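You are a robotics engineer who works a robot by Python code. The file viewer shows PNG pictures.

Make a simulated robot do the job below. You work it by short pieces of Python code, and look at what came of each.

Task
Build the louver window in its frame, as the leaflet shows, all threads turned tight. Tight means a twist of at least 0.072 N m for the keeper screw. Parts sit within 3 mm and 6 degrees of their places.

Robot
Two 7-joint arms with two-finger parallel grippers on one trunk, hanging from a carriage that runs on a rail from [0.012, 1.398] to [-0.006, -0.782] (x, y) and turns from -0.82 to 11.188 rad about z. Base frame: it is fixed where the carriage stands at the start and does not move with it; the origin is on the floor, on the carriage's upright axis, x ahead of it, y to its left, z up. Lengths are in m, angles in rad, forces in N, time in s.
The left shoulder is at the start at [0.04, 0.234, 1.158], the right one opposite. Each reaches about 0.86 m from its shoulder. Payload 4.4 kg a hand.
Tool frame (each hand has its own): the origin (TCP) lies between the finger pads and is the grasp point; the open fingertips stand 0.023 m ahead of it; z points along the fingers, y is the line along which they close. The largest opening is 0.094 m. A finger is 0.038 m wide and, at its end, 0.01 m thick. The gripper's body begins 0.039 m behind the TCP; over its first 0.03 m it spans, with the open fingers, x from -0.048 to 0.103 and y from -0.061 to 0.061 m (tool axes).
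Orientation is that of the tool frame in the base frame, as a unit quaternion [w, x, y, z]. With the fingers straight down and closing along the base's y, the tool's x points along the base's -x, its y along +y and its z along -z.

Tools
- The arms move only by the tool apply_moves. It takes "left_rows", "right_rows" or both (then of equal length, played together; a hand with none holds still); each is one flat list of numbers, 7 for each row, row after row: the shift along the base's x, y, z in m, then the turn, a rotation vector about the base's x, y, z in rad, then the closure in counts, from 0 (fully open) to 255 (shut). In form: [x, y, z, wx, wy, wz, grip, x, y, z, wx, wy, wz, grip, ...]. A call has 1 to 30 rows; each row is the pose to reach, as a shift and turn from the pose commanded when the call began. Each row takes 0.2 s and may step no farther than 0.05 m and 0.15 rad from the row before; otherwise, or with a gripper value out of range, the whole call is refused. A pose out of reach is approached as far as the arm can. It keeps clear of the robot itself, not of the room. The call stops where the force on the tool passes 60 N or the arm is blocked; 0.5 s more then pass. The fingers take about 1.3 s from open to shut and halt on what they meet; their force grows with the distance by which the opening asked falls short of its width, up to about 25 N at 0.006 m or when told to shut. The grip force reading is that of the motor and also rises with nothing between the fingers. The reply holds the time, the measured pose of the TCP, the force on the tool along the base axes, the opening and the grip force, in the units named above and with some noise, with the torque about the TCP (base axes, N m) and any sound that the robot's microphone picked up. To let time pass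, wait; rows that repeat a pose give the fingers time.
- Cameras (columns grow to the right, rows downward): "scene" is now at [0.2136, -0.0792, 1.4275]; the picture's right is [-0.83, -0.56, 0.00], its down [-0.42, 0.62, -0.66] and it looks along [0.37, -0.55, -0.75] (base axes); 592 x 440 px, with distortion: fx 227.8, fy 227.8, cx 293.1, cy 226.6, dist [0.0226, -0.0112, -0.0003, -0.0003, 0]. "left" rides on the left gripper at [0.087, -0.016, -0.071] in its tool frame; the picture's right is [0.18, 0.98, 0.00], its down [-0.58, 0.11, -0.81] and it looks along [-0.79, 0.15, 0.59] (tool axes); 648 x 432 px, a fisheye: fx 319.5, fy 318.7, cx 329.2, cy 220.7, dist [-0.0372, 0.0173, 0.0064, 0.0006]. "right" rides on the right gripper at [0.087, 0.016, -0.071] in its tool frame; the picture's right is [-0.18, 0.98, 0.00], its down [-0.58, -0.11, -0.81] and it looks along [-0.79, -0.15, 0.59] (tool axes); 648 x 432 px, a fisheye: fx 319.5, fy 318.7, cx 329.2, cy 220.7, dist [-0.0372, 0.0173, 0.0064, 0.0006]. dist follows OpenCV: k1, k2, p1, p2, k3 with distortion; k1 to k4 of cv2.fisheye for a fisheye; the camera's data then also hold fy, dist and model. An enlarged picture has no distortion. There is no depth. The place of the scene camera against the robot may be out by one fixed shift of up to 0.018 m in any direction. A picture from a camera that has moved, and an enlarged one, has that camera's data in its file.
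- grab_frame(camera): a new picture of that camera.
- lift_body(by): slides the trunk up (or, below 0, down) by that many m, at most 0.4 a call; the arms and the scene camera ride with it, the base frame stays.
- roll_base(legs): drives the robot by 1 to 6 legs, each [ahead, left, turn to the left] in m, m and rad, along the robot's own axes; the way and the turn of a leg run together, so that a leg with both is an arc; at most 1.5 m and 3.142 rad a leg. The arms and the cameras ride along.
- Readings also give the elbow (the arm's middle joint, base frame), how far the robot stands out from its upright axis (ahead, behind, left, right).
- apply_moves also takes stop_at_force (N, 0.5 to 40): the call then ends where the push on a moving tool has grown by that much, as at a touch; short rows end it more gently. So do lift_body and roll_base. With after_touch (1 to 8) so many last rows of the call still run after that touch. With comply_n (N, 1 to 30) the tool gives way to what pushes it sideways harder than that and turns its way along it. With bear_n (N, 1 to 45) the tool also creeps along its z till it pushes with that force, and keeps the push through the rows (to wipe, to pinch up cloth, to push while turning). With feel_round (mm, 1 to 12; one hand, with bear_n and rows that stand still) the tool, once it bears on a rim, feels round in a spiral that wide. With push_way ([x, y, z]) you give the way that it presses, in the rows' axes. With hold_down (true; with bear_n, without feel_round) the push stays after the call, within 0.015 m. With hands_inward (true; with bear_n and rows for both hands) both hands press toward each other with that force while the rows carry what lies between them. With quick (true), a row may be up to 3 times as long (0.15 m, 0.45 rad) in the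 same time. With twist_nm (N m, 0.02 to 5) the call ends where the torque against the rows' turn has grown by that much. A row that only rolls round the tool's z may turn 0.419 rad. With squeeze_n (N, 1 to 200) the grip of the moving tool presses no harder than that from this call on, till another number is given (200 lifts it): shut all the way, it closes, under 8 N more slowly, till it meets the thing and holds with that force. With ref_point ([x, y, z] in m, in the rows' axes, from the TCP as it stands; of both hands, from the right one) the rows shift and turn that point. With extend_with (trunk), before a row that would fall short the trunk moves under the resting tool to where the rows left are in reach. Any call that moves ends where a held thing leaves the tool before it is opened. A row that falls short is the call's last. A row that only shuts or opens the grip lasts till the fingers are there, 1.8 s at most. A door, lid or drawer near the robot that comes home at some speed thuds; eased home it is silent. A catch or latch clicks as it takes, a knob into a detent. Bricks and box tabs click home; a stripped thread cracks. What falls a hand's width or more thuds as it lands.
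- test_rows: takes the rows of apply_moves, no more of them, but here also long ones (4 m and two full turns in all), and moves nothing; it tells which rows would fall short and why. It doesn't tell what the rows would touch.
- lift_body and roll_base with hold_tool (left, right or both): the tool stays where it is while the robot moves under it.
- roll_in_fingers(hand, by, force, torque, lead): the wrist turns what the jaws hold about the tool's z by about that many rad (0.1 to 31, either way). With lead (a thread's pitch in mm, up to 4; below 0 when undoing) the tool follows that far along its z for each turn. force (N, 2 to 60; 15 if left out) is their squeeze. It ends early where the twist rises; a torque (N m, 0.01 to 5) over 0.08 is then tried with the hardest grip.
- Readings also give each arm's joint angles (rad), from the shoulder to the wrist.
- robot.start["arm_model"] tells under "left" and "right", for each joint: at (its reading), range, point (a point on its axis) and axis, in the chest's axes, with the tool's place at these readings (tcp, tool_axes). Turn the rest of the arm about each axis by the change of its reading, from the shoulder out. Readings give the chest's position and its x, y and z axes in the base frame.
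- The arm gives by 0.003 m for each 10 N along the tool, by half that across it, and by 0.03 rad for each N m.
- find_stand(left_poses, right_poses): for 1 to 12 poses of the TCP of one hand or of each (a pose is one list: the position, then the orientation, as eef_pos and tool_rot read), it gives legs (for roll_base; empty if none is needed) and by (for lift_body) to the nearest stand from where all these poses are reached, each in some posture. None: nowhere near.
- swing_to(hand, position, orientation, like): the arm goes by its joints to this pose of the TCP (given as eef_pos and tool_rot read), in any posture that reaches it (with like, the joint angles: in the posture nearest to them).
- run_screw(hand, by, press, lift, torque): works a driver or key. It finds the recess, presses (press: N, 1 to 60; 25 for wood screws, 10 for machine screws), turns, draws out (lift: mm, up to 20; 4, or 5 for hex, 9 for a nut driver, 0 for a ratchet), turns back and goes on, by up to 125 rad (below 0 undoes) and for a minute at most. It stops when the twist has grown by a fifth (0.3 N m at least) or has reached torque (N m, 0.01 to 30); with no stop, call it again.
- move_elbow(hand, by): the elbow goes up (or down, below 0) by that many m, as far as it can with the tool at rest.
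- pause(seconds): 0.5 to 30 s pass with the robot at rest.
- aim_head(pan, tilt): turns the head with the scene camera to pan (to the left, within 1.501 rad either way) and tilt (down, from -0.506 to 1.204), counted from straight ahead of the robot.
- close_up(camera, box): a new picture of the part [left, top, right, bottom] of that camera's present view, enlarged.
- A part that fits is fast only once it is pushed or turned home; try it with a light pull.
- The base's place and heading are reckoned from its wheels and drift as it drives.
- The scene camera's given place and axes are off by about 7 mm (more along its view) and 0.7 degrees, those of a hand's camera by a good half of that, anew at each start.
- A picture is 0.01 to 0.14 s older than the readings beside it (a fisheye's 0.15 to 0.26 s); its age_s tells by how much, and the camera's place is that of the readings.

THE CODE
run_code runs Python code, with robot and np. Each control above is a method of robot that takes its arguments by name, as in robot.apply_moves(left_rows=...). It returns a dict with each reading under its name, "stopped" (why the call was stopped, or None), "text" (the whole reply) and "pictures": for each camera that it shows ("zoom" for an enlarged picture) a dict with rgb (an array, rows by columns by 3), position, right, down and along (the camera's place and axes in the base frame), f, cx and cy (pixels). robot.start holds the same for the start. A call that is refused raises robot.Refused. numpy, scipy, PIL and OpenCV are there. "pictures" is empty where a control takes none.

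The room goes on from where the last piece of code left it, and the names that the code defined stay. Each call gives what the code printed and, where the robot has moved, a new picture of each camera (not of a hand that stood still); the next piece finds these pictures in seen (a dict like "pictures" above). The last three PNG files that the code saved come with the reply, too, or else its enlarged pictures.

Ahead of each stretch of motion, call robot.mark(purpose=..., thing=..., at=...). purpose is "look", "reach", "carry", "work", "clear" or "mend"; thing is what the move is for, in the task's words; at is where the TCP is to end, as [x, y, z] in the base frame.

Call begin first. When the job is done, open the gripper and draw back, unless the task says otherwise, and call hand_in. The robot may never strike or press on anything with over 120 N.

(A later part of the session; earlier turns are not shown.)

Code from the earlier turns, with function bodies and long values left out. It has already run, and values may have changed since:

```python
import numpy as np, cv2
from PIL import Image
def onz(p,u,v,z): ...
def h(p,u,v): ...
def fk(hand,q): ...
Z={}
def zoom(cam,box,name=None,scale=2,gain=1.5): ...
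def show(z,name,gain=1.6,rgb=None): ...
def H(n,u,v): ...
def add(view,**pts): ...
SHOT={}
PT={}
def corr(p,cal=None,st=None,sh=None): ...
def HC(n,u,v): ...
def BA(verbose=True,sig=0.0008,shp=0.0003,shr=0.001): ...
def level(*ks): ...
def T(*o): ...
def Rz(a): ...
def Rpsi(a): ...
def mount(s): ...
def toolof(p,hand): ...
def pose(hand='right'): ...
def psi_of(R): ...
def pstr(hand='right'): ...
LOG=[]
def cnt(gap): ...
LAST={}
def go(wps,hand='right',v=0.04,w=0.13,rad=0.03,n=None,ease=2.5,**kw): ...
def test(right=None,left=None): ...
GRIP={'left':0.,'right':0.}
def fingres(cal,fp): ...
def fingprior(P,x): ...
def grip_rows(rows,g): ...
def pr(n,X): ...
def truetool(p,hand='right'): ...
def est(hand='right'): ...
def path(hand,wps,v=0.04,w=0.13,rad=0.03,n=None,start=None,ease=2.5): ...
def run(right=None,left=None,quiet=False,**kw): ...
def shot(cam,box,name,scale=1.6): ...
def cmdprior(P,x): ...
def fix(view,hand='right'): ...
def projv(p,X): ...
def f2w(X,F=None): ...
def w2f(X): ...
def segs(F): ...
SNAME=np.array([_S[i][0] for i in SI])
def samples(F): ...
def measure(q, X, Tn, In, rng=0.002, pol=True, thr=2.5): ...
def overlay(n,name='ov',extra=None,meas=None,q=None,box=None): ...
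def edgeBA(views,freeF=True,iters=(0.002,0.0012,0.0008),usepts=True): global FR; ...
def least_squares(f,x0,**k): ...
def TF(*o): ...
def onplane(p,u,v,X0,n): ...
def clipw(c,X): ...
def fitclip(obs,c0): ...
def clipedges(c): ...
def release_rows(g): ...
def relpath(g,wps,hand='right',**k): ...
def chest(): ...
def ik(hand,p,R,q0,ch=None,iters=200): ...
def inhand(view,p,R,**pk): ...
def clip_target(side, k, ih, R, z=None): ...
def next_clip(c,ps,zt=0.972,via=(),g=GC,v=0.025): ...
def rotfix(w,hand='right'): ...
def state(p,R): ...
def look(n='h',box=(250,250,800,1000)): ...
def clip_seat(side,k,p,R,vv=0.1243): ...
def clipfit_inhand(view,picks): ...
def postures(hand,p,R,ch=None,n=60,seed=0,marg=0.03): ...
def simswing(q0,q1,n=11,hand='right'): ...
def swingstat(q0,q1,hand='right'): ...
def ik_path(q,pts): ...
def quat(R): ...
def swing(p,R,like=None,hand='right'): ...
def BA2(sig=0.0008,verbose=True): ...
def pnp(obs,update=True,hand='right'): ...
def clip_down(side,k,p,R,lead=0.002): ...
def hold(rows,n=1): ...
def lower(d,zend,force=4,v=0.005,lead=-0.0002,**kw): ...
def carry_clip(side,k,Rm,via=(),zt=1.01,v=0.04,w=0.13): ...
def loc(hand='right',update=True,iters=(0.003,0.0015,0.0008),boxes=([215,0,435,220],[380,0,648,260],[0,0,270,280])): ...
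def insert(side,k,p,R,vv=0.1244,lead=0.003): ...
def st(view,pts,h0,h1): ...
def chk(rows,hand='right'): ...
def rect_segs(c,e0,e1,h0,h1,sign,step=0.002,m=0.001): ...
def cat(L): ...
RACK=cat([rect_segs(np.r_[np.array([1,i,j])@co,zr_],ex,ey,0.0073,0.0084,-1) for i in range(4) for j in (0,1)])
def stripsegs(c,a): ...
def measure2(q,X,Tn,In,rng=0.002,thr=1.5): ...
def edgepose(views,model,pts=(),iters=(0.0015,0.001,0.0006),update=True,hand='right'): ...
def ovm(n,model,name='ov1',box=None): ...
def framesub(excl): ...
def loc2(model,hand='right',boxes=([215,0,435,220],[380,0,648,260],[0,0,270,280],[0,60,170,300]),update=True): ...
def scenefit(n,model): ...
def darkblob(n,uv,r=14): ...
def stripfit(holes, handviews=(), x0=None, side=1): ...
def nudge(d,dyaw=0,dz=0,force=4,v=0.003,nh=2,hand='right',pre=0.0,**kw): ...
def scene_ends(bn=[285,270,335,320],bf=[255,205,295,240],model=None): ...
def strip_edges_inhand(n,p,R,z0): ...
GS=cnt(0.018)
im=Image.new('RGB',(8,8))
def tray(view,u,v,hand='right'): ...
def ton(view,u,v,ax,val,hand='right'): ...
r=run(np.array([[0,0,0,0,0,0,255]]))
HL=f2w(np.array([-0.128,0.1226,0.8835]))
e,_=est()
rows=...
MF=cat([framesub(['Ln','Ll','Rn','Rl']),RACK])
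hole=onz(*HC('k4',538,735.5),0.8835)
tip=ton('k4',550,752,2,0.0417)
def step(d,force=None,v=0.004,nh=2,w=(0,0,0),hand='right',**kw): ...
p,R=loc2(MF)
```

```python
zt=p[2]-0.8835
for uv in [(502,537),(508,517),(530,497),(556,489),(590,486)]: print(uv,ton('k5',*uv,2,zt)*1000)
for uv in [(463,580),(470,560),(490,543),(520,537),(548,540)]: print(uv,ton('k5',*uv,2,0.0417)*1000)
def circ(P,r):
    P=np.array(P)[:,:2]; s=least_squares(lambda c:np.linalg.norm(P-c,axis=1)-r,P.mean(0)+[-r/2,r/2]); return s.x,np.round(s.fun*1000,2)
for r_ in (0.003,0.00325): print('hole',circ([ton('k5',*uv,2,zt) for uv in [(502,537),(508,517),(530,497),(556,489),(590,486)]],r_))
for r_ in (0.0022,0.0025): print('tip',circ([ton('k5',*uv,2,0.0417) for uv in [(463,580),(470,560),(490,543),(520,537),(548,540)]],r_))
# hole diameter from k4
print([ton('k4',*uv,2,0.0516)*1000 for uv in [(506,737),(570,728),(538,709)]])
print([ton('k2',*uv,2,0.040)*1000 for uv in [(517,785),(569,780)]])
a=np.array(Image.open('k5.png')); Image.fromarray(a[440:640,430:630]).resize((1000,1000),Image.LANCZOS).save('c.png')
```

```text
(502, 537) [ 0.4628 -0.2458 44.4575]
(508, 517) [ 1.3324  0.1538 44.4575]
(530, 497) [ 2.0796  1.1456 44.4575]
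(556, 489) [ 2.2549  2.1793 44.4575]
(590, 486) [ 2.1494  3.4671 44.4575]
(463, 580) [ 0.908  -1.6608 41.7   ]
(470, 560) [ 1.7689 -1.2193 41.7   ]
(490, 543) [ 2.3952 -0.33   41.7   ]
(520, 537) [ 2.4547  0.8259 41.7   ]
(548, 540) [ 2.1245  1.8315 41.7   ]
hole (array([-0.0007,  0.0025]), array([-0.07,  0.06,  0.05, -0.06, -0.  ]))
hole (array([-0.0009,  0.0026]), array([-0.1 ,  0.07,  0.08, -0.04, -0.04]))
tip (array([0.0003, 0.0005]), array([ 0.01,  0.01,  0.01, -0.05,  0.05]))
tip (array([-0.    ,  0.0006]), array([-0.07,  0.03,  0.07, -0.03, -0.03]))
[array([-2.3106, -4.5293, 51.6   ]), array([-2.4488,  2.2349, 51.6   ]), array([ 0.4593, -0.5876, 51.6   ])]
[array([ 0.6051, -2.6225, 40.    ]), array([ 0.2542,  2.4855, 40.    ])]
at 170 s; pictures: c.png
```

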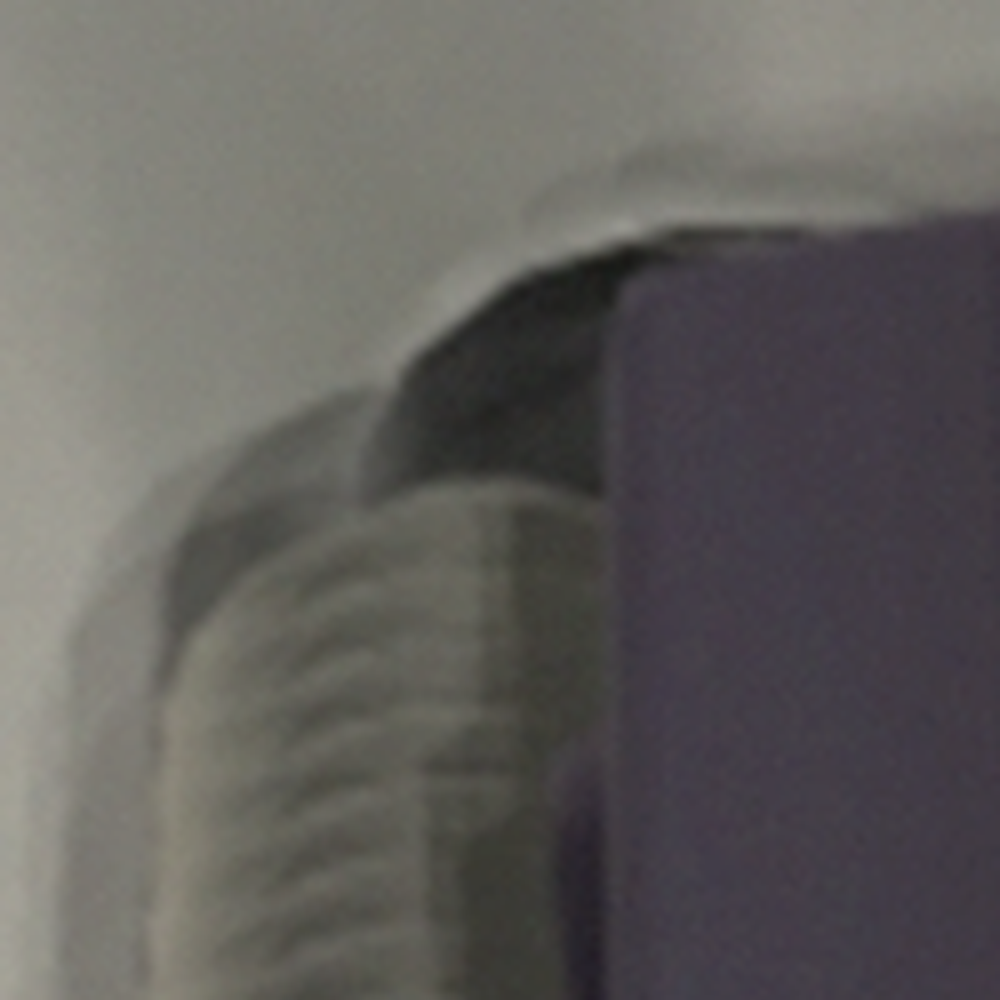

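```python
d=np.array([-0.0018,0.0007]); g=255
rows=np.array([[*d,-0.0008,0,0,0,g],[*d,-0.0016,0,0,0,g]]+[[*d,-z,0,0,0,g] for z in (0.0035,0.006,0.008,0.010,0.0115,0.013)])
r=run(hold(rows,1),stop_at_force=3)
shot('right',[290,90,370,170],'k6',scale=1.6)
p,R=loc2(MF); SHOT[Z['k6']['shot']]=SHOT[Z[LAST['names'][0]]['shot']].copy()
print('tip z',p[2]-0.0417)
```

```text
aim was [ 0.4318 -0.8618  0.915 ]
right est [ 0.4302 -0.8618  0.9263] psi 1.5708 | rep-est [0. 0. 0.] [-0.8735  3.0258  0.3619] 
   F [0.3, -0.1, 0.8] T [0.01, 0.0, -0.04] gap 0.0076 24.9 q [1.478, 1.407, -1.812, 2.395, 1.316, -1.36, -0.122]
>> stopped in row 2 (right hand): the force on the tool changed by as much as was asked; the commanded pose now lies on the row's line, as far along as the tool got ["stopped in row 2 (right hand): the force on the tool changed by as much as was asked; the commanded pose now lies on the row's line, as far along as the tool got"]
L47 n [39, 63, 129, 135] med 0.40790181482053567 true [ 0.4325 -0.8623  0.9277] psi 1.5718 [-0.0028 -0.0002] -est [ 2.3709 -0.4984  1.4137] -rep [ 2.4 -0.5  1.4]
tip z 0.8859896817811265
at 171 s; pictures: scene, k6.png
```

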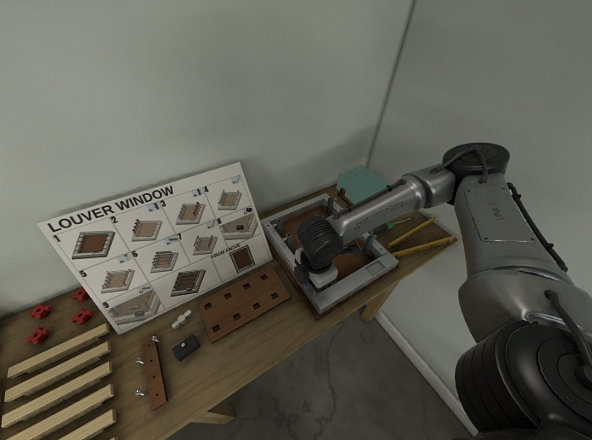

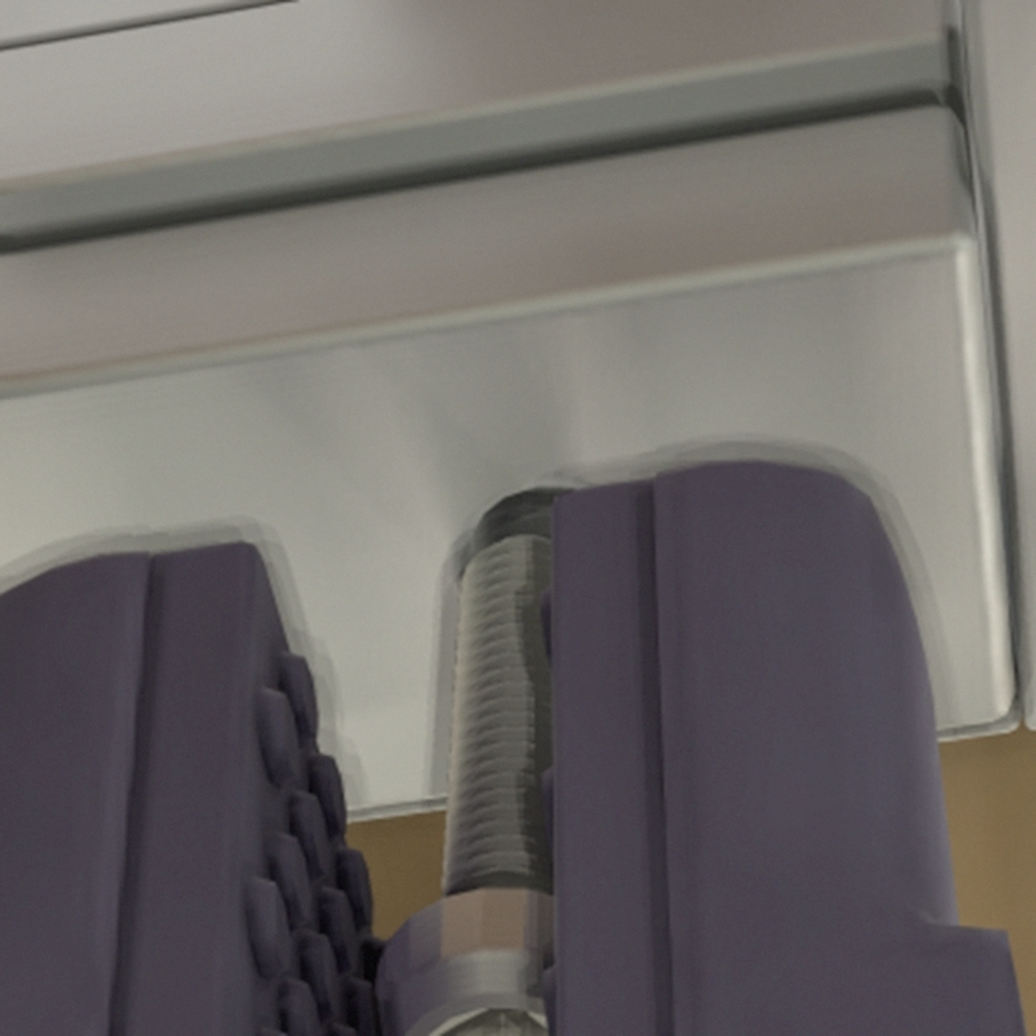

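```python
d=np.array([-0.0013,0.0]); g=255
rows=np.array([[*d,0.0004,0,0,0,g],[*d,0.0,0,0,0,g]]+[[*d,-z,0,0,0,g] for z in (0.0015,0.0035,0.006,0.008,0.0095,0.011)])
r=run(hold(rows,1),stop_at_force=3.5)
shot('right',[290,90,370,170],'k7',scale=1.6)
p,R=loc2(MF); SHOT[Z['k7']['shot']]=SHOT[Z[LAST['names'][0]]['shot']].copy()
print('tip z',p[2]-0.0417)
```

```text
aim was [ 0.4312 -0.8623  0.9167]
right est [ 0.4282 -0.8598  0.9268] psi 1.5708 | rep-est [0. 0. 0.] [-0.9775  3.6848  1.4836] 
   F [-0.2, 0.2, 0.0] T [0.0, -0.02, -0.01] gap 0.0076 24.9 q [1.475, 1.407, -1.808, 2.403, 1.312, -1.361, -0.112]
>> stopped in row 5 (right hand): the force on the tool changed by as much as was asked; the commanded pose now lies on the row's line, as far along as the tool got ["stopped in row 5 (right hand): the force on the tool changed by as much as was asked; the commanded pose now lies on the row's line, as far along as the tool got"]
L48 n [47, 64, 120, 140] med 0.3826268651091139 true [ 0.4289 -0.8611  0.9275] psi 1.5718 [-0.0023  0.    ] -est [ 0.7214 -1.2953  0.737 ] -rep [ 0.7 -1.3  0.7]
tip z 0.8857937406466241
at 172 s; pictures: scene, right, k7.png
```

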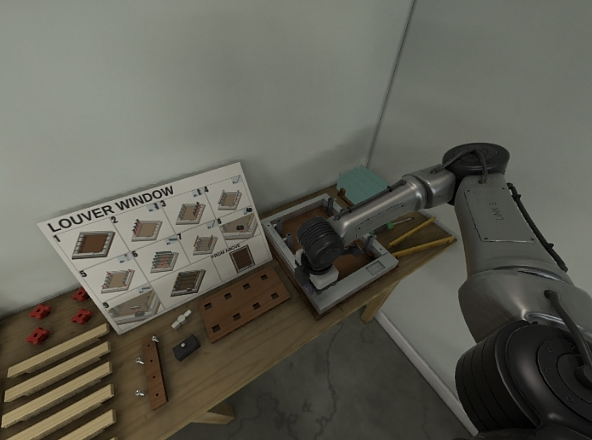

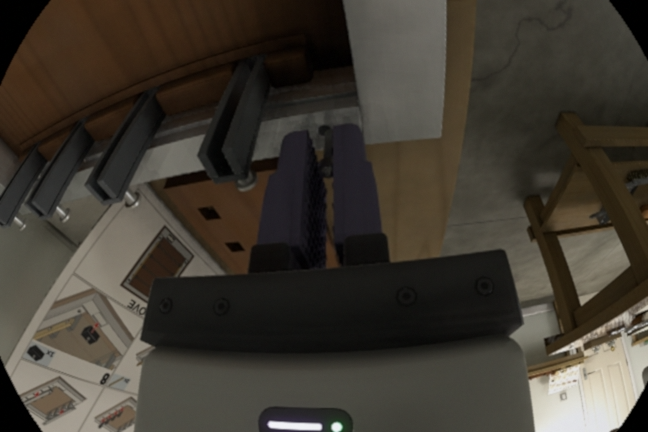

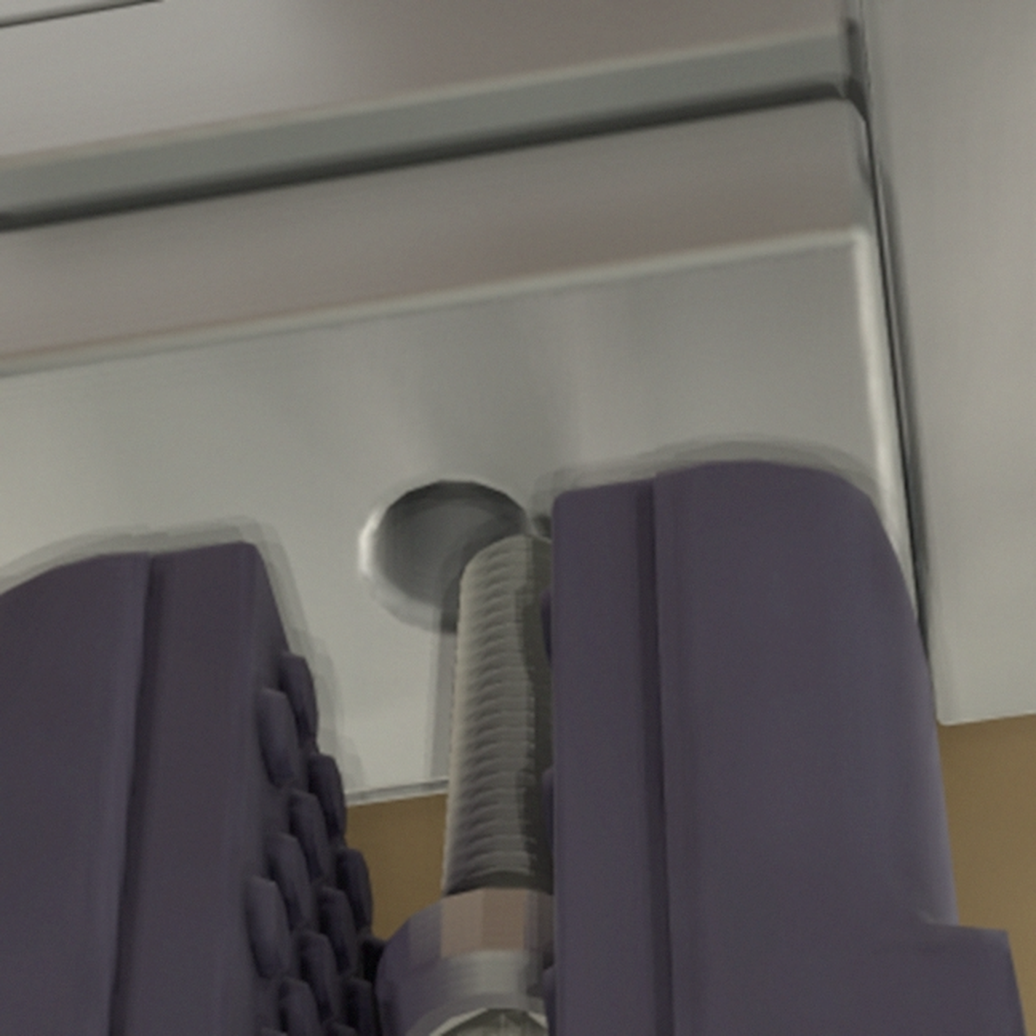

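```python
rim=[(371,552),(382,513),(412,488),(455,481),(495,490),(524,513),(385,592),(425,618)]
for zt in (0.0417,0.0425,0.044):
    P_=[ton('k7',*uv,2,zt) for uv in rim]; s=least_squares(lambda c:np.linalg.norm(np.array(P_)[:,:2]-c[:2],axis=1)-c[2],np.r_[np.mean(P_,0)[:2],0.003]); print(zt,s.x*1000,np.round(s.fun*1000,2), w2f(p+R@np.r_[s.x[:2],zt])*1000)
a=np.array(Image.open('k7.png')); Image.fromarray(a[440:660,350:570]).resize((1100,1100),Image.LANCZOS).save('c.png')
for l in LOG[-5:]: print(l[1],l[3][0],l[5][0])
```

```text
0.0417 [ 2.2121 -1.7329  3.2218] [-0.09 -0.    0.07  0.01  0.   -0.05  0.    0.05] [-128.3623  121.9035  885.7898]
0.0425 [ 1.5951 -1.865   3.2444] [-0.09 -0.    0.07  0.01  0.   -0.05  0.    0.05] [-128.2408  122.5223  884.9895]
0.044 [ 0.4384 -2.1127  3.2869] [-0.09 -0.    0.08  0.01  0.   -0.05  0.    0.05] [-128.0131  123.6825  883.489 ]
[0.4065, -0.487, 0.8822] [ 0.4047 -0.4866  0.8823] [ 0.4047 -0.4812  0.8707]
[0.4297, -0.8645, 0.9359] [ 0.4306 -0.8632  0.9344] [ 0.4285 -0.8573  0.9245]
[0.4332, -0.8614, 0.9286] [ 0.4321 -0.8617  0.9264] [ 0.4306 -0.8549  0.9173]
[0.4325, -0.8608, 0.928] [ 0.4302 -0.8618  0.9263] [ 0.4272 -0.8541  0.9157]
[0.4282, -0.8612, 0.9281] [ 0.4282 -0.8598  0.9268] [ 0.4229 -0.8517  0.9147]
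at 172 s; pictures: c.png
```

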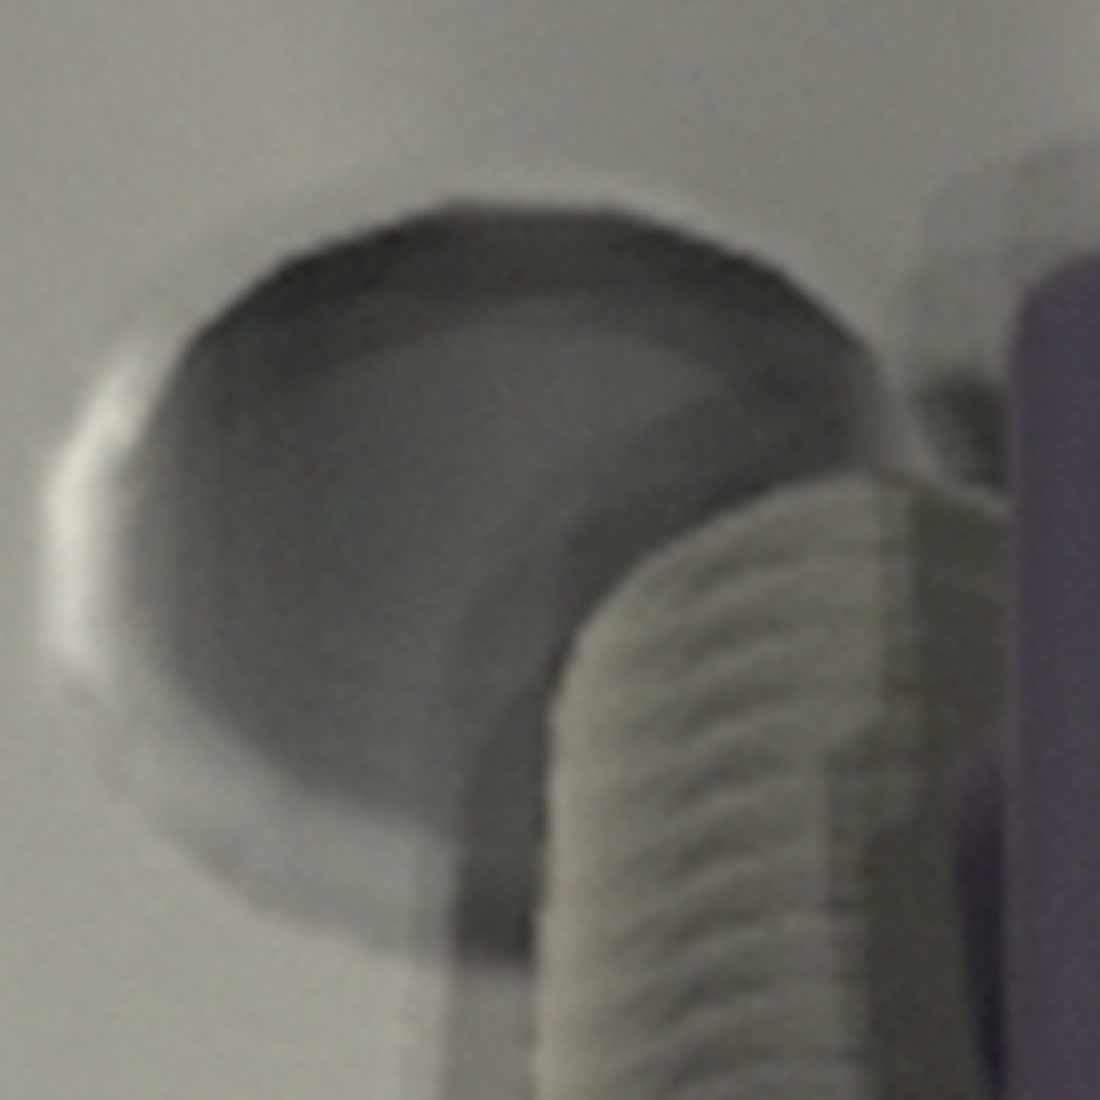

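```python
d=np.array([0.0022,-0.0013]); g=255
rows=np.array([[*(d*0.5),0.0005,0,0,0,g],[*d,0.0005,0,0,0,g]])
r=run(hold(rows,2))
shot('right',[290,90,370,170],'k8',scale=1.6)
p,R=loc2(MF); SHOT[Z['k8']['shot']]=SHOT[Z[LAST['names'][0]]['shot']].copy()
print(r['right_eef_pos'])
```

```text
right est [ 0.4311 -0.8624  0.928 ] psi 1.5708 | rep-est [-1.6598  0.1496 -0.235 ] [-0.1932  1.539   1.3796] 
   F [-0.5, -0.3, 0.0] T [-0.01, -0.01, 0.02] gap 0.0076 24.8 q [1.475, 1.41, -1.806, 2.398, 1.316, -1.361, -0.119]
L49 n [44, 65, 132, 130] med 0.4111515253181528 true [ 0.431  -0.8625  0.9278] psi 1.5706 [-0.002   0.0004] -est [-0.1408 -0.0495 -0.1499] -rep [ 1.5 -0.2  0.1]
[0.4296, -0.8629, 0.9271]
at 173 s; pictures: scene, k8.png
```

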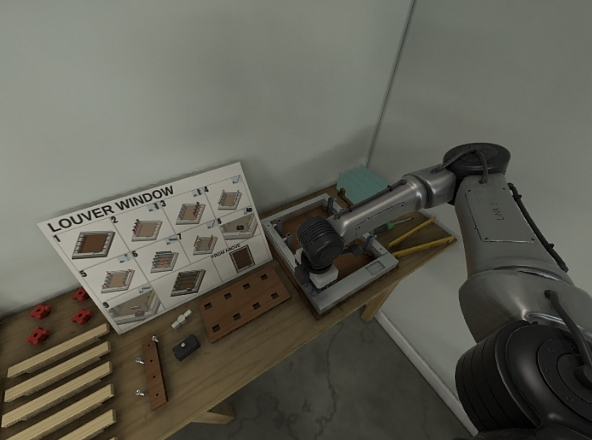

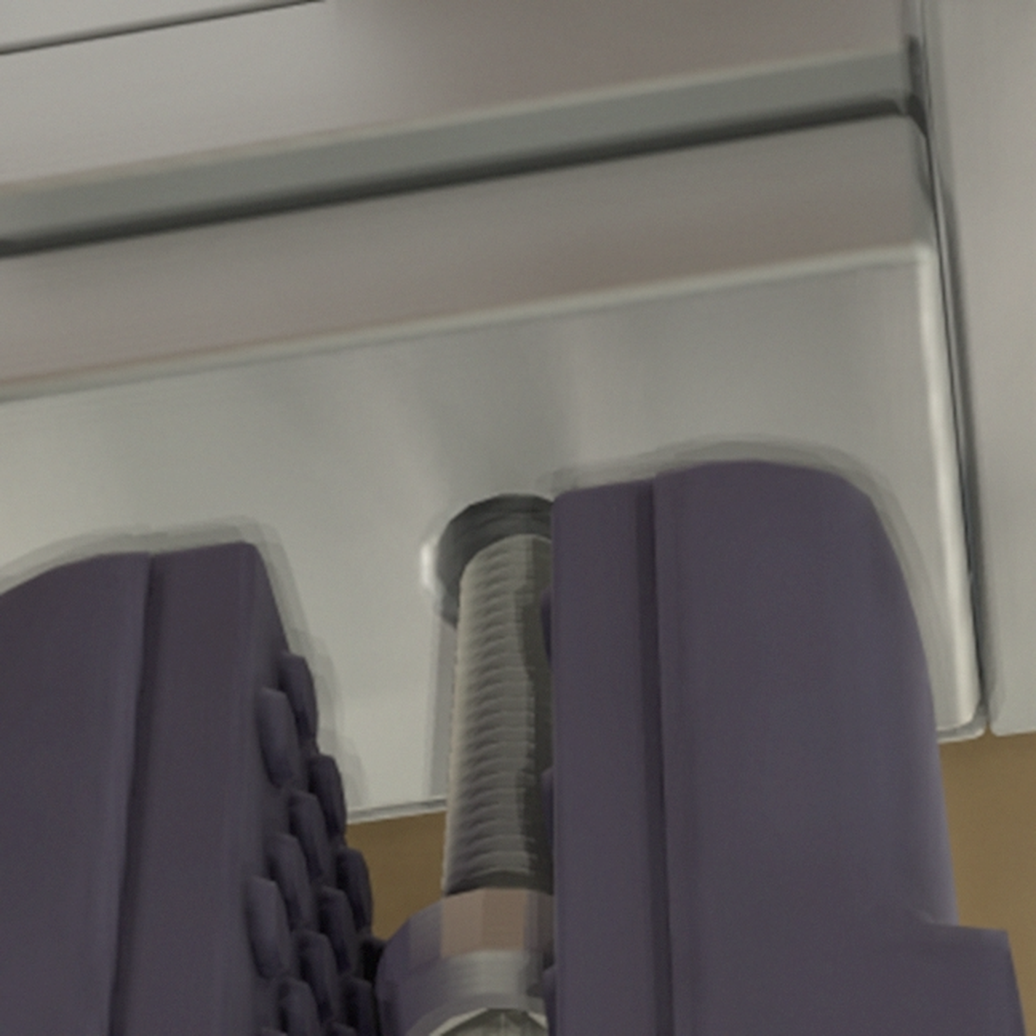

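```python
d=np.array([0.0004,-0.0003]); g=255
rows=np.array([[*d,-z,0,0,0,g] for z in (0.0012,0.003,0.005,0.007,0.009,0.0105,0.012)])
r=run(hold(rows,1),stop_at_force=4)
shot('right',[290,90,370,170],'k9',scale=1.6)
p,R=loc2(MF); SHOT[Z['k9']['shot']]=SHOT[Z[LAST['names'][0]]['shot']].copy()
print(r['right_eef_pos'])
```

```text
right est [ 0.4314 -0.8628  0.9158] psi 1.5708 | rep-est [-0.7276  0.8285 -0.6954] [-1.2203  2.8671  1.5432] 
   F [-0.3, 0.6, 0.0] T [-0.01, 0.02, -0.02] gap 0.0076 25.3 q [1.449, 1.398, -1.819, 2.382, 1.285, -1.335, -0.115]
L50 n [23, 54, 118, 110] med 0.37626728493341366 true [ 0.4321 -0.8621  0.916 ] psi 1.5727 [-0.003   0.0002] -est [0.6819 0.7158 0.1478] -rep [ 1.4 -0.1  0.8]
[0.4313, -0.8608, 0.9146]
at 175 s; pictures: scene, right, k9.png
```

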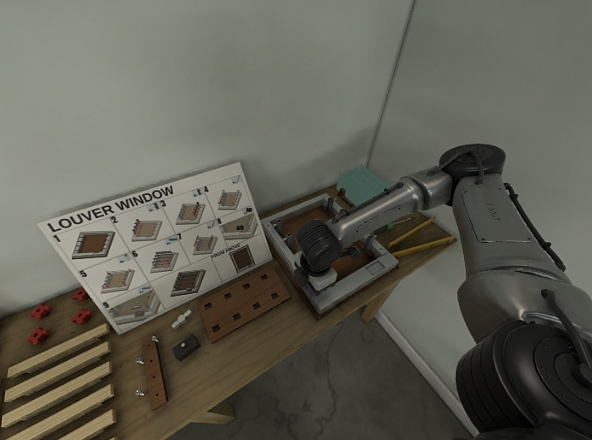

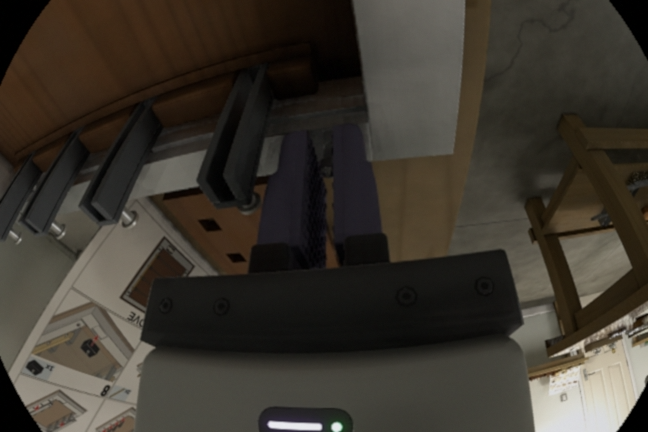

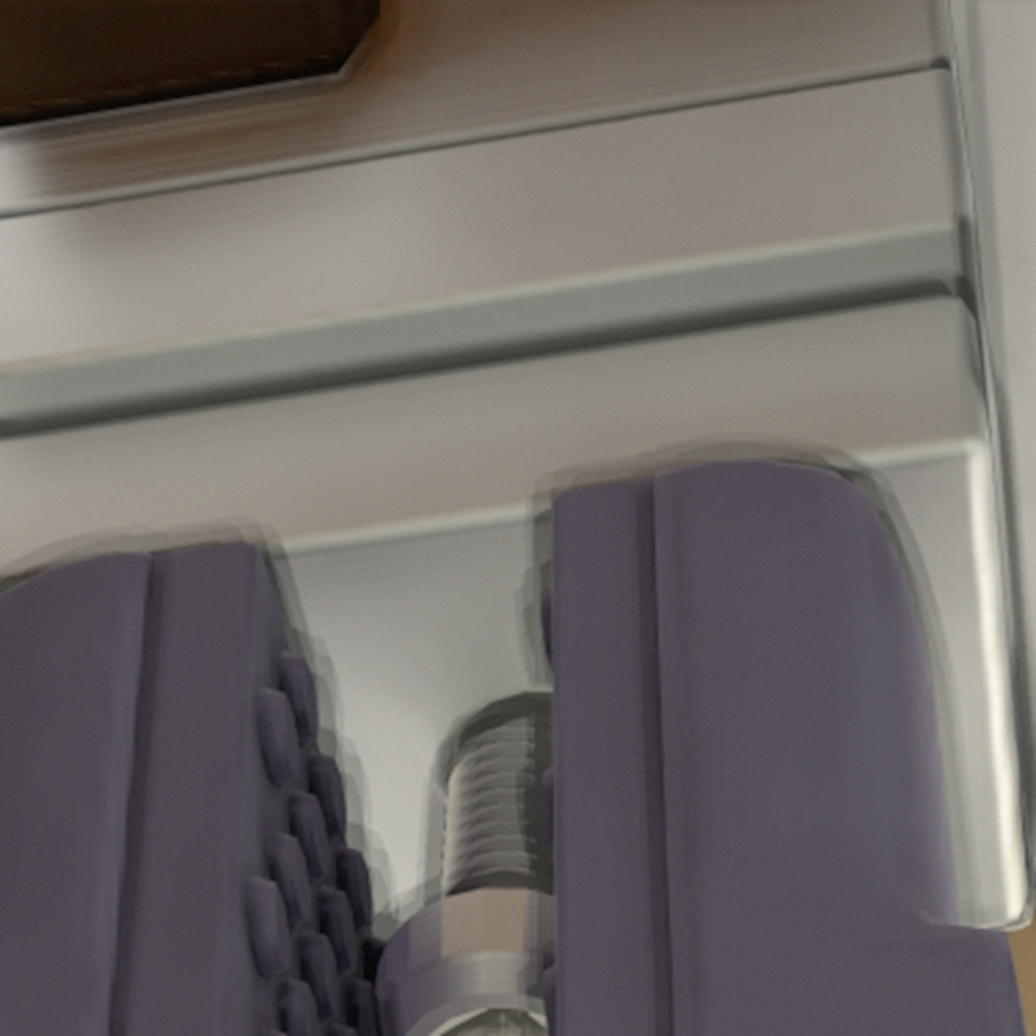

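```python
d=np.array([-0.0002,-0.0001]); g=255
rows=np.array([[*d,-z,0,0,0,g] for z in (0.0015,0.003,0.0042,0.0052)])
r=run(hold(rows,1),stop_at_force=3)
shot('right',[290,110,370,190],'k10',scale=1.6)
p,R=loc2(MF); SHOT[Z['k10']['shot']]=SHOT[Z[LAST['names'][0]]['shot']].copy()
print(r['right_eef_pos'])
```

```text
aim was [ 0.4319 -0.8622  0.9108]
right est [ 0.4302 -0.8619  0.9095] psi 1.5708 | rep-est [0. 0. 0.] [0.4338 4.7192 1.0899] 
   F [-2.2, 1.1, 0.7] T [0.0, 0.05, 0.0] gap 0.0076 25.0 q [1.436, 1.396, -1.826, 2.377, 1.272, -1.323, -0.117]
>> stopped in row 5 (right hand): the force on the tool changed by as much as was asked; the commanded pose now lies on the row's line, as far along as the tool got ["stopped in row 5 (right hand): the force on the tool changed by as much as was asked; the commanded pose now lies on the row's line, as far along as the tool got"]
L51 n [29, 55, 107, 119] med 0.48609566737831766 true [ 0.4313 -0.8626  0.9102] psi 1.5717 [-0.005   0.0016] -est [ 1.0937 -0.7729  0.693 ] -rep [ 1.1 -0.8  0.7]
[0.4298, -0.8628, 0.9093]
at 177 s; pictures: scene, right, k10.png
```

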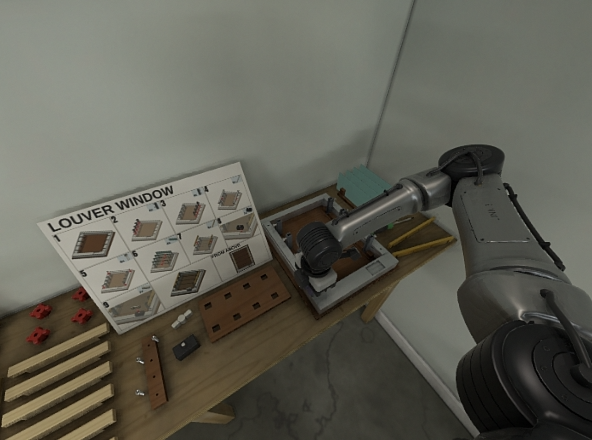

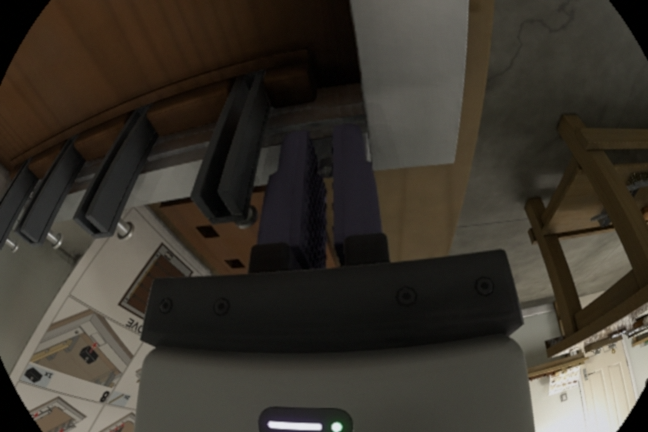

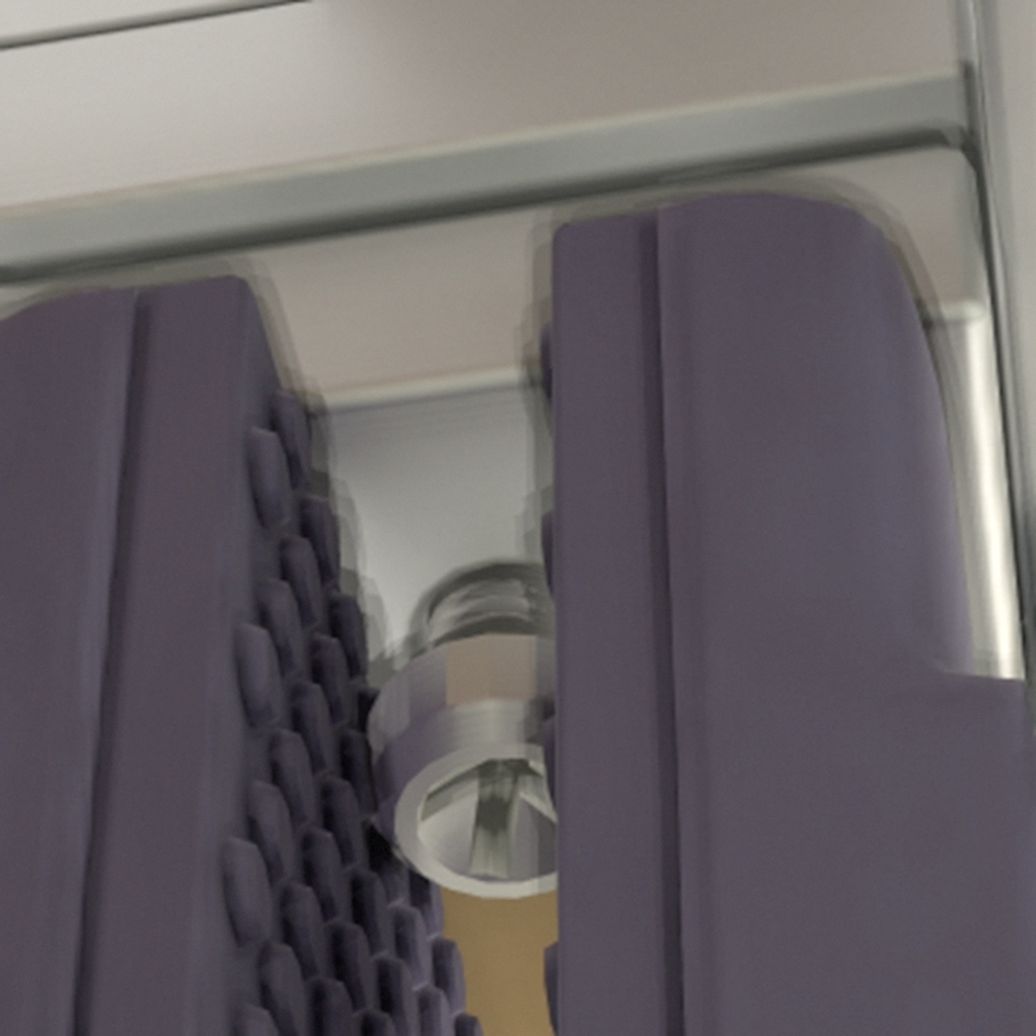

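```python
e,_=est()
robot.mark(purpose='clear',thing='keeper screw',at=[float(e[0]),float(e[1]),0.945])
tg=np.array([0.4408-0.0008,-0.4367-0.0017,0.894])
G15=cnt(0.015)
rows=relpath(G15,[(e+[0,0,0.04],np.pi/2,G15),([tg[0],tg[1]-0.02,0.93],np.pi/2,GS),(tg,np.pi/2,GS)],v=0.04,rad=0.02)
chk(rows)
robot.mark(purpose='reach',thing='keeper screw',at=[0.4408,-0.4367,0.882])
run(hold(rows,2))
shot('right',[235,10,415,190],'k11'); shot('right',[20,0,340,260],'k11b',scale=1.8)
for v_ in ('k11','k11b'):
    for k in ['Sc3','Sc2','Sc1','K1','K2','K3','K4','stud','Hd']: print(v_,k,np.round(pr(v_,PT[k])))
```

```text
16 every row is in reach
right est [ 0.44   -0.4384  0.894 ] psi 1.5708 | rep-est [-1.3767  0.594  -0.1912] [-2.8335  2.8257 -0.2797] 
   F [0.6, 0.3, -0.8] T [-0.05, 0.0, 0.0] gap 0.0178 0.1 q [1.403, 0.176, -1.705, 1.506, 1.419, -1.4, 0.218]
k11 Sc3 [524. 866.]
k11 Sc2 [-133.  891.]
k11 Sc1 [-742.  601.]
k11 K1 [-458.  670.]
k11 K2 [-101.  610.]
k11 K3 [284. 541.]
k11 K4 [704. 468.]
k11 stud [-1022.  -894.]
k11 Hd [-2108.  -620.]
k11b Sc3 [1064.  963.]
k11b Sc2 [834. 972.]
k11b Sc1 [620. 870.]
k11b K1 [720. 894.]
k11b K2 [845. 873.]
k11b K3 [980. 849.]
k11b K4 [1127.  823.]
k11b stud [522. 346.]
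k11b Hd [142. 442.]
at 181 s; pictures: scene, right, k11.png, k11b.png
```

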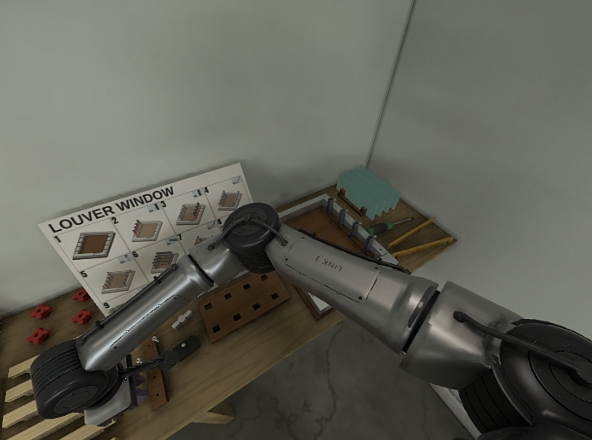

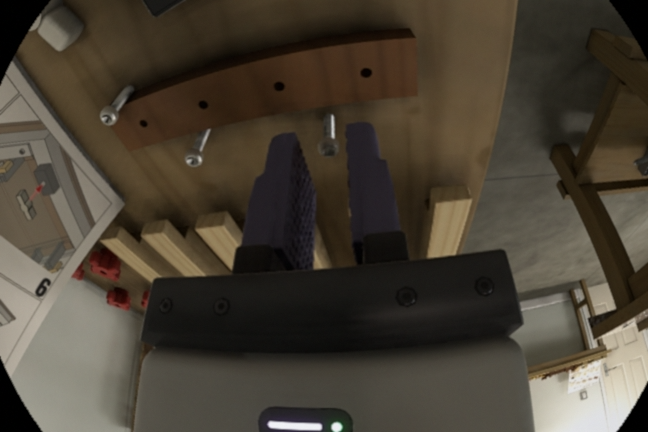

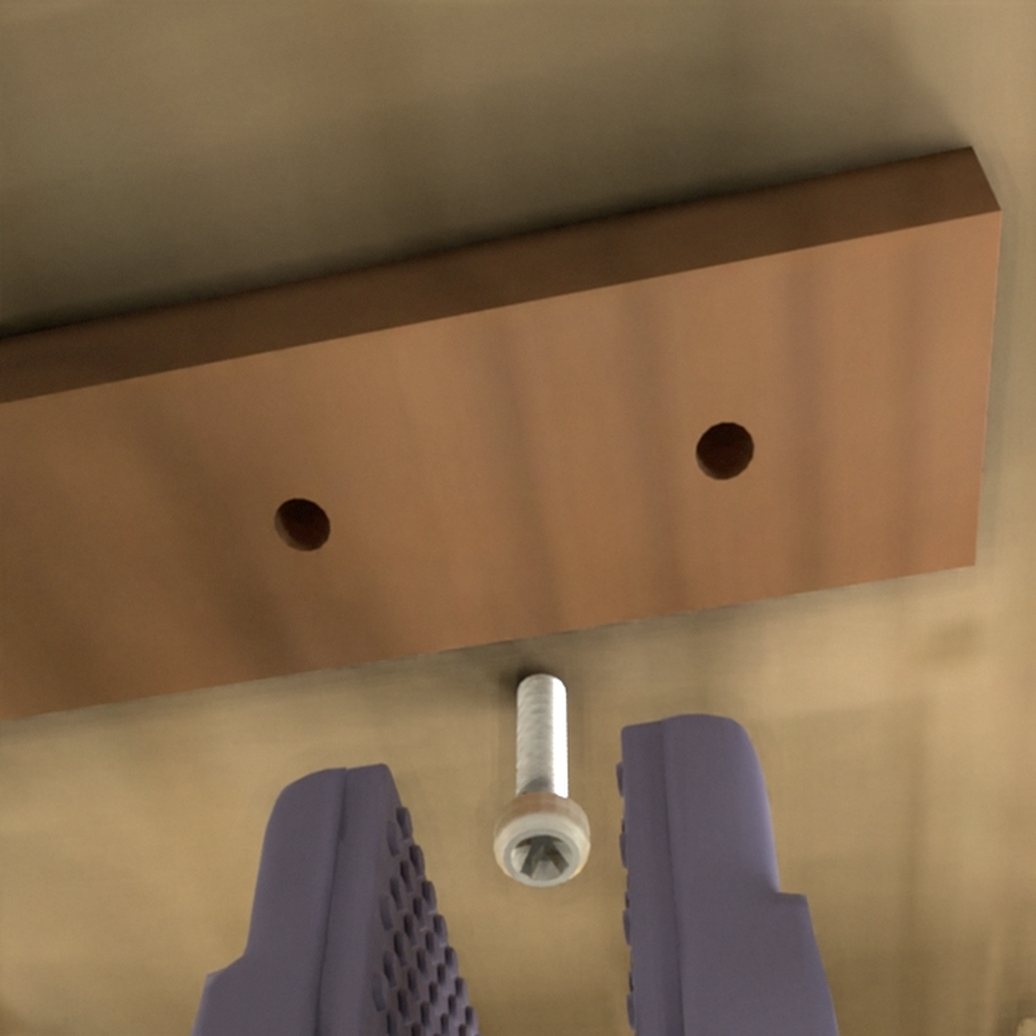

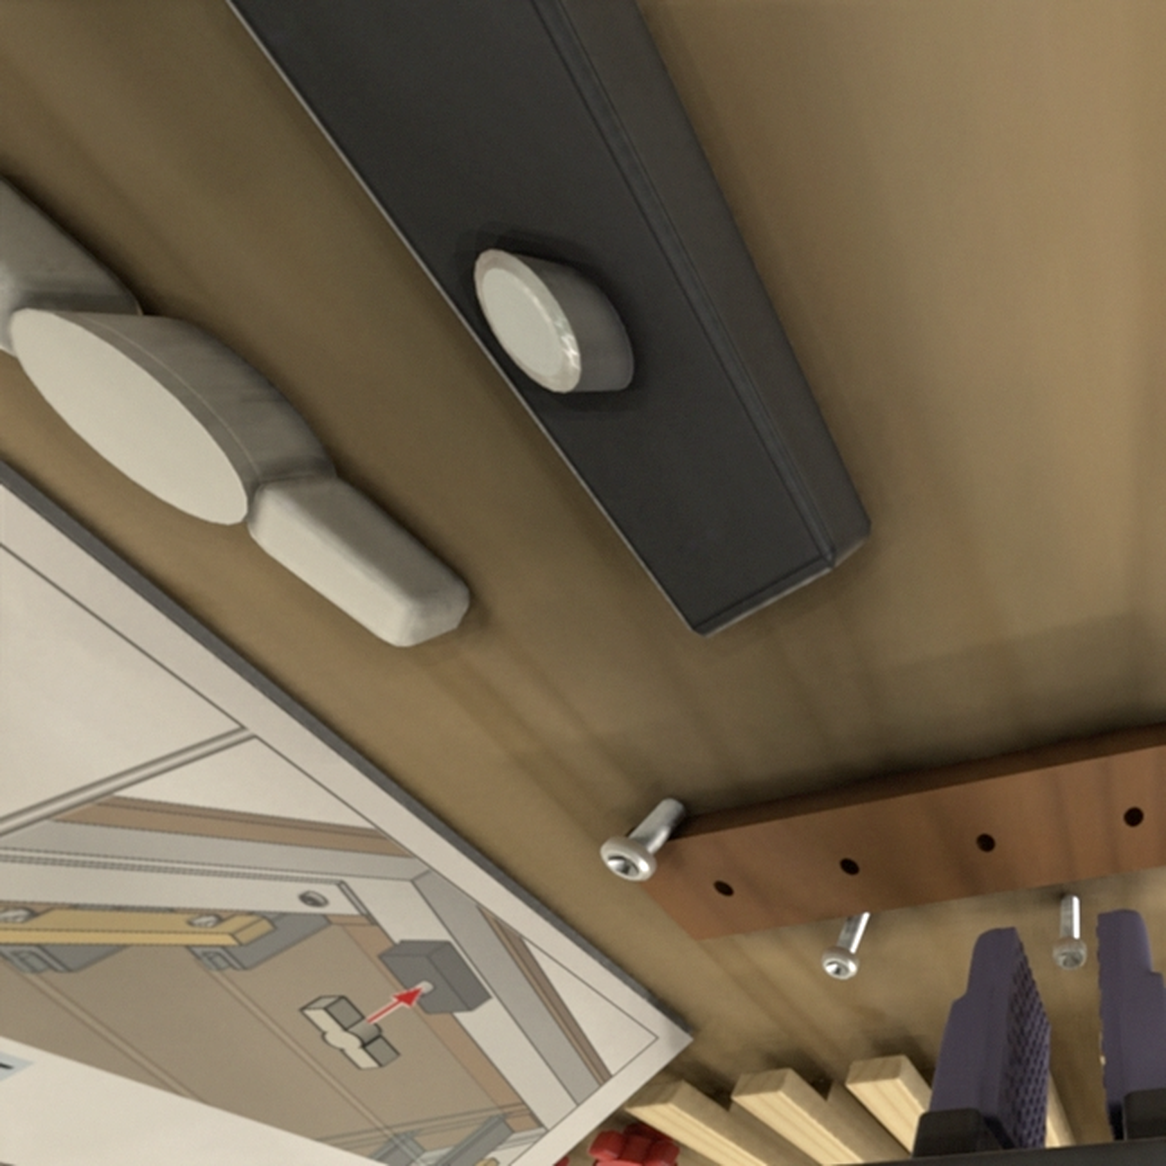

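```python
p,R=pnp([('k11','Sc3',543,856),('k11','K4',725,450.5),('k11','K3',302.5,524.5),('k11b','K1',724,888),('k11b','K2',850,866),('k11b','Sc1',624,865),('k11b','Sc2',839,967),('k11b','stud',523,327)])
o=inhand('k11',p,R,head=((543,856),0.8637),tip=((542,675),0.8395)); im.save('s.png')
```

```text
res [1.4 0.3 0.3 1.  1.9 1.  0.5 1.6]
true [ 0.4405 -0.4369  0.894 ] psi 1.5685 [0.0001 0.0016] -est [0.4803 1.5003 0.0354] -rep [1.857  0.9063 0.2266]
head [ 0.4407 -0.4365  0.8637] [-0.3089 -0.1983 30.336 ]
tip [ 0.4403 -0.4391  0.8395] [ 2.3068  0.1797 54.5319]
at 181 s; pictures: s.png
```

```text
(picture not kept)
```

```python
e,_=est(); d=np.array([0.4405,-0.4367,0.8817])-e; g=GRIP['right']
rows=np.array([[d[0],d[1],-0.005,0,0,0,g],[d[0],d[1],-0.010,0,0,0,g],[d[0],d[1],d[2],0,0,0,g]])
r=run(grip_rows(hold(rows,1),255))
shot('right',[290,110,370,190],'k12')
assert 0.005<r['right_finger_gap']<0.012
HR=f2w(np.array([-0.128,-0.1226,0.8835])); print(HR)
robot.mark(purpose='carry',thing='keeper screw',at=[float(HR[0]),float(HR[1]),0.911])
e,_=est(); tg=np.array([HR[0]+0.0005,HR[1]+0.002,0.932])
rows=path('right',[(e+[0,0,0.07],np.pi/2,255),([0.43,-0.8,0.975],np.pi/2,255),([tg[0]-0.003,tg[1],0.975],np.pi/2,255),(tg,np.pi/2,255)],v=0.045,rad=0.03)
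chk(rows); run(hold(rows,2))
shot('right',[290,90,370,170],'k13')
p,R=loc2(MF); SHOT[Z['k13']['shot']]=SHOT[Z[LAST['names'][0]]['shot']].copy(); ovm(LAST['names'][0],MF,'ov1')
```

```text
right est [ 0.4405 -0.4367  0.8817] psi 1.5708 | rep-est [-2.7454  0.6227  0.5286] [-2.5578  3.0897  0.2952] 
   F [0.3, 0.1, -0.6] T [-0.01, 0.04, -0.01] gap 0.0081 24.8 q [1.384, 0.169, -1.714, 1.485, 1.403, -1.386, 0.209]
[ 0.4277 -1.1078  0.8835]
20 every row is in reach
right est [ 0.4282 -1.1058  0.932 ] psi 1.5708 | rep-est [-0.6029  0.4943  0.5328] [-4.6802  3.8269 -0.5813] 
   F [-0.4, -0.2, -0.7] T [0.0, 0.02, -0.02] gap 0.008 25.3 q [1.517, 2.026, -1.812, 2.171, 1.424, -1.323, -0.974]
L52 n [73, 86, 174, 239] med 0.495230843046134 true [ 0.4275 -1.1049  0.9334] psi 1.5704 [-0.005  -0.0014] -est [-0.638   0.9194  1.3857] -rep [-0.   0.4  0.9]
at 187 s; pictures: scene, right, k12.png, k13.png, ov1.png
```

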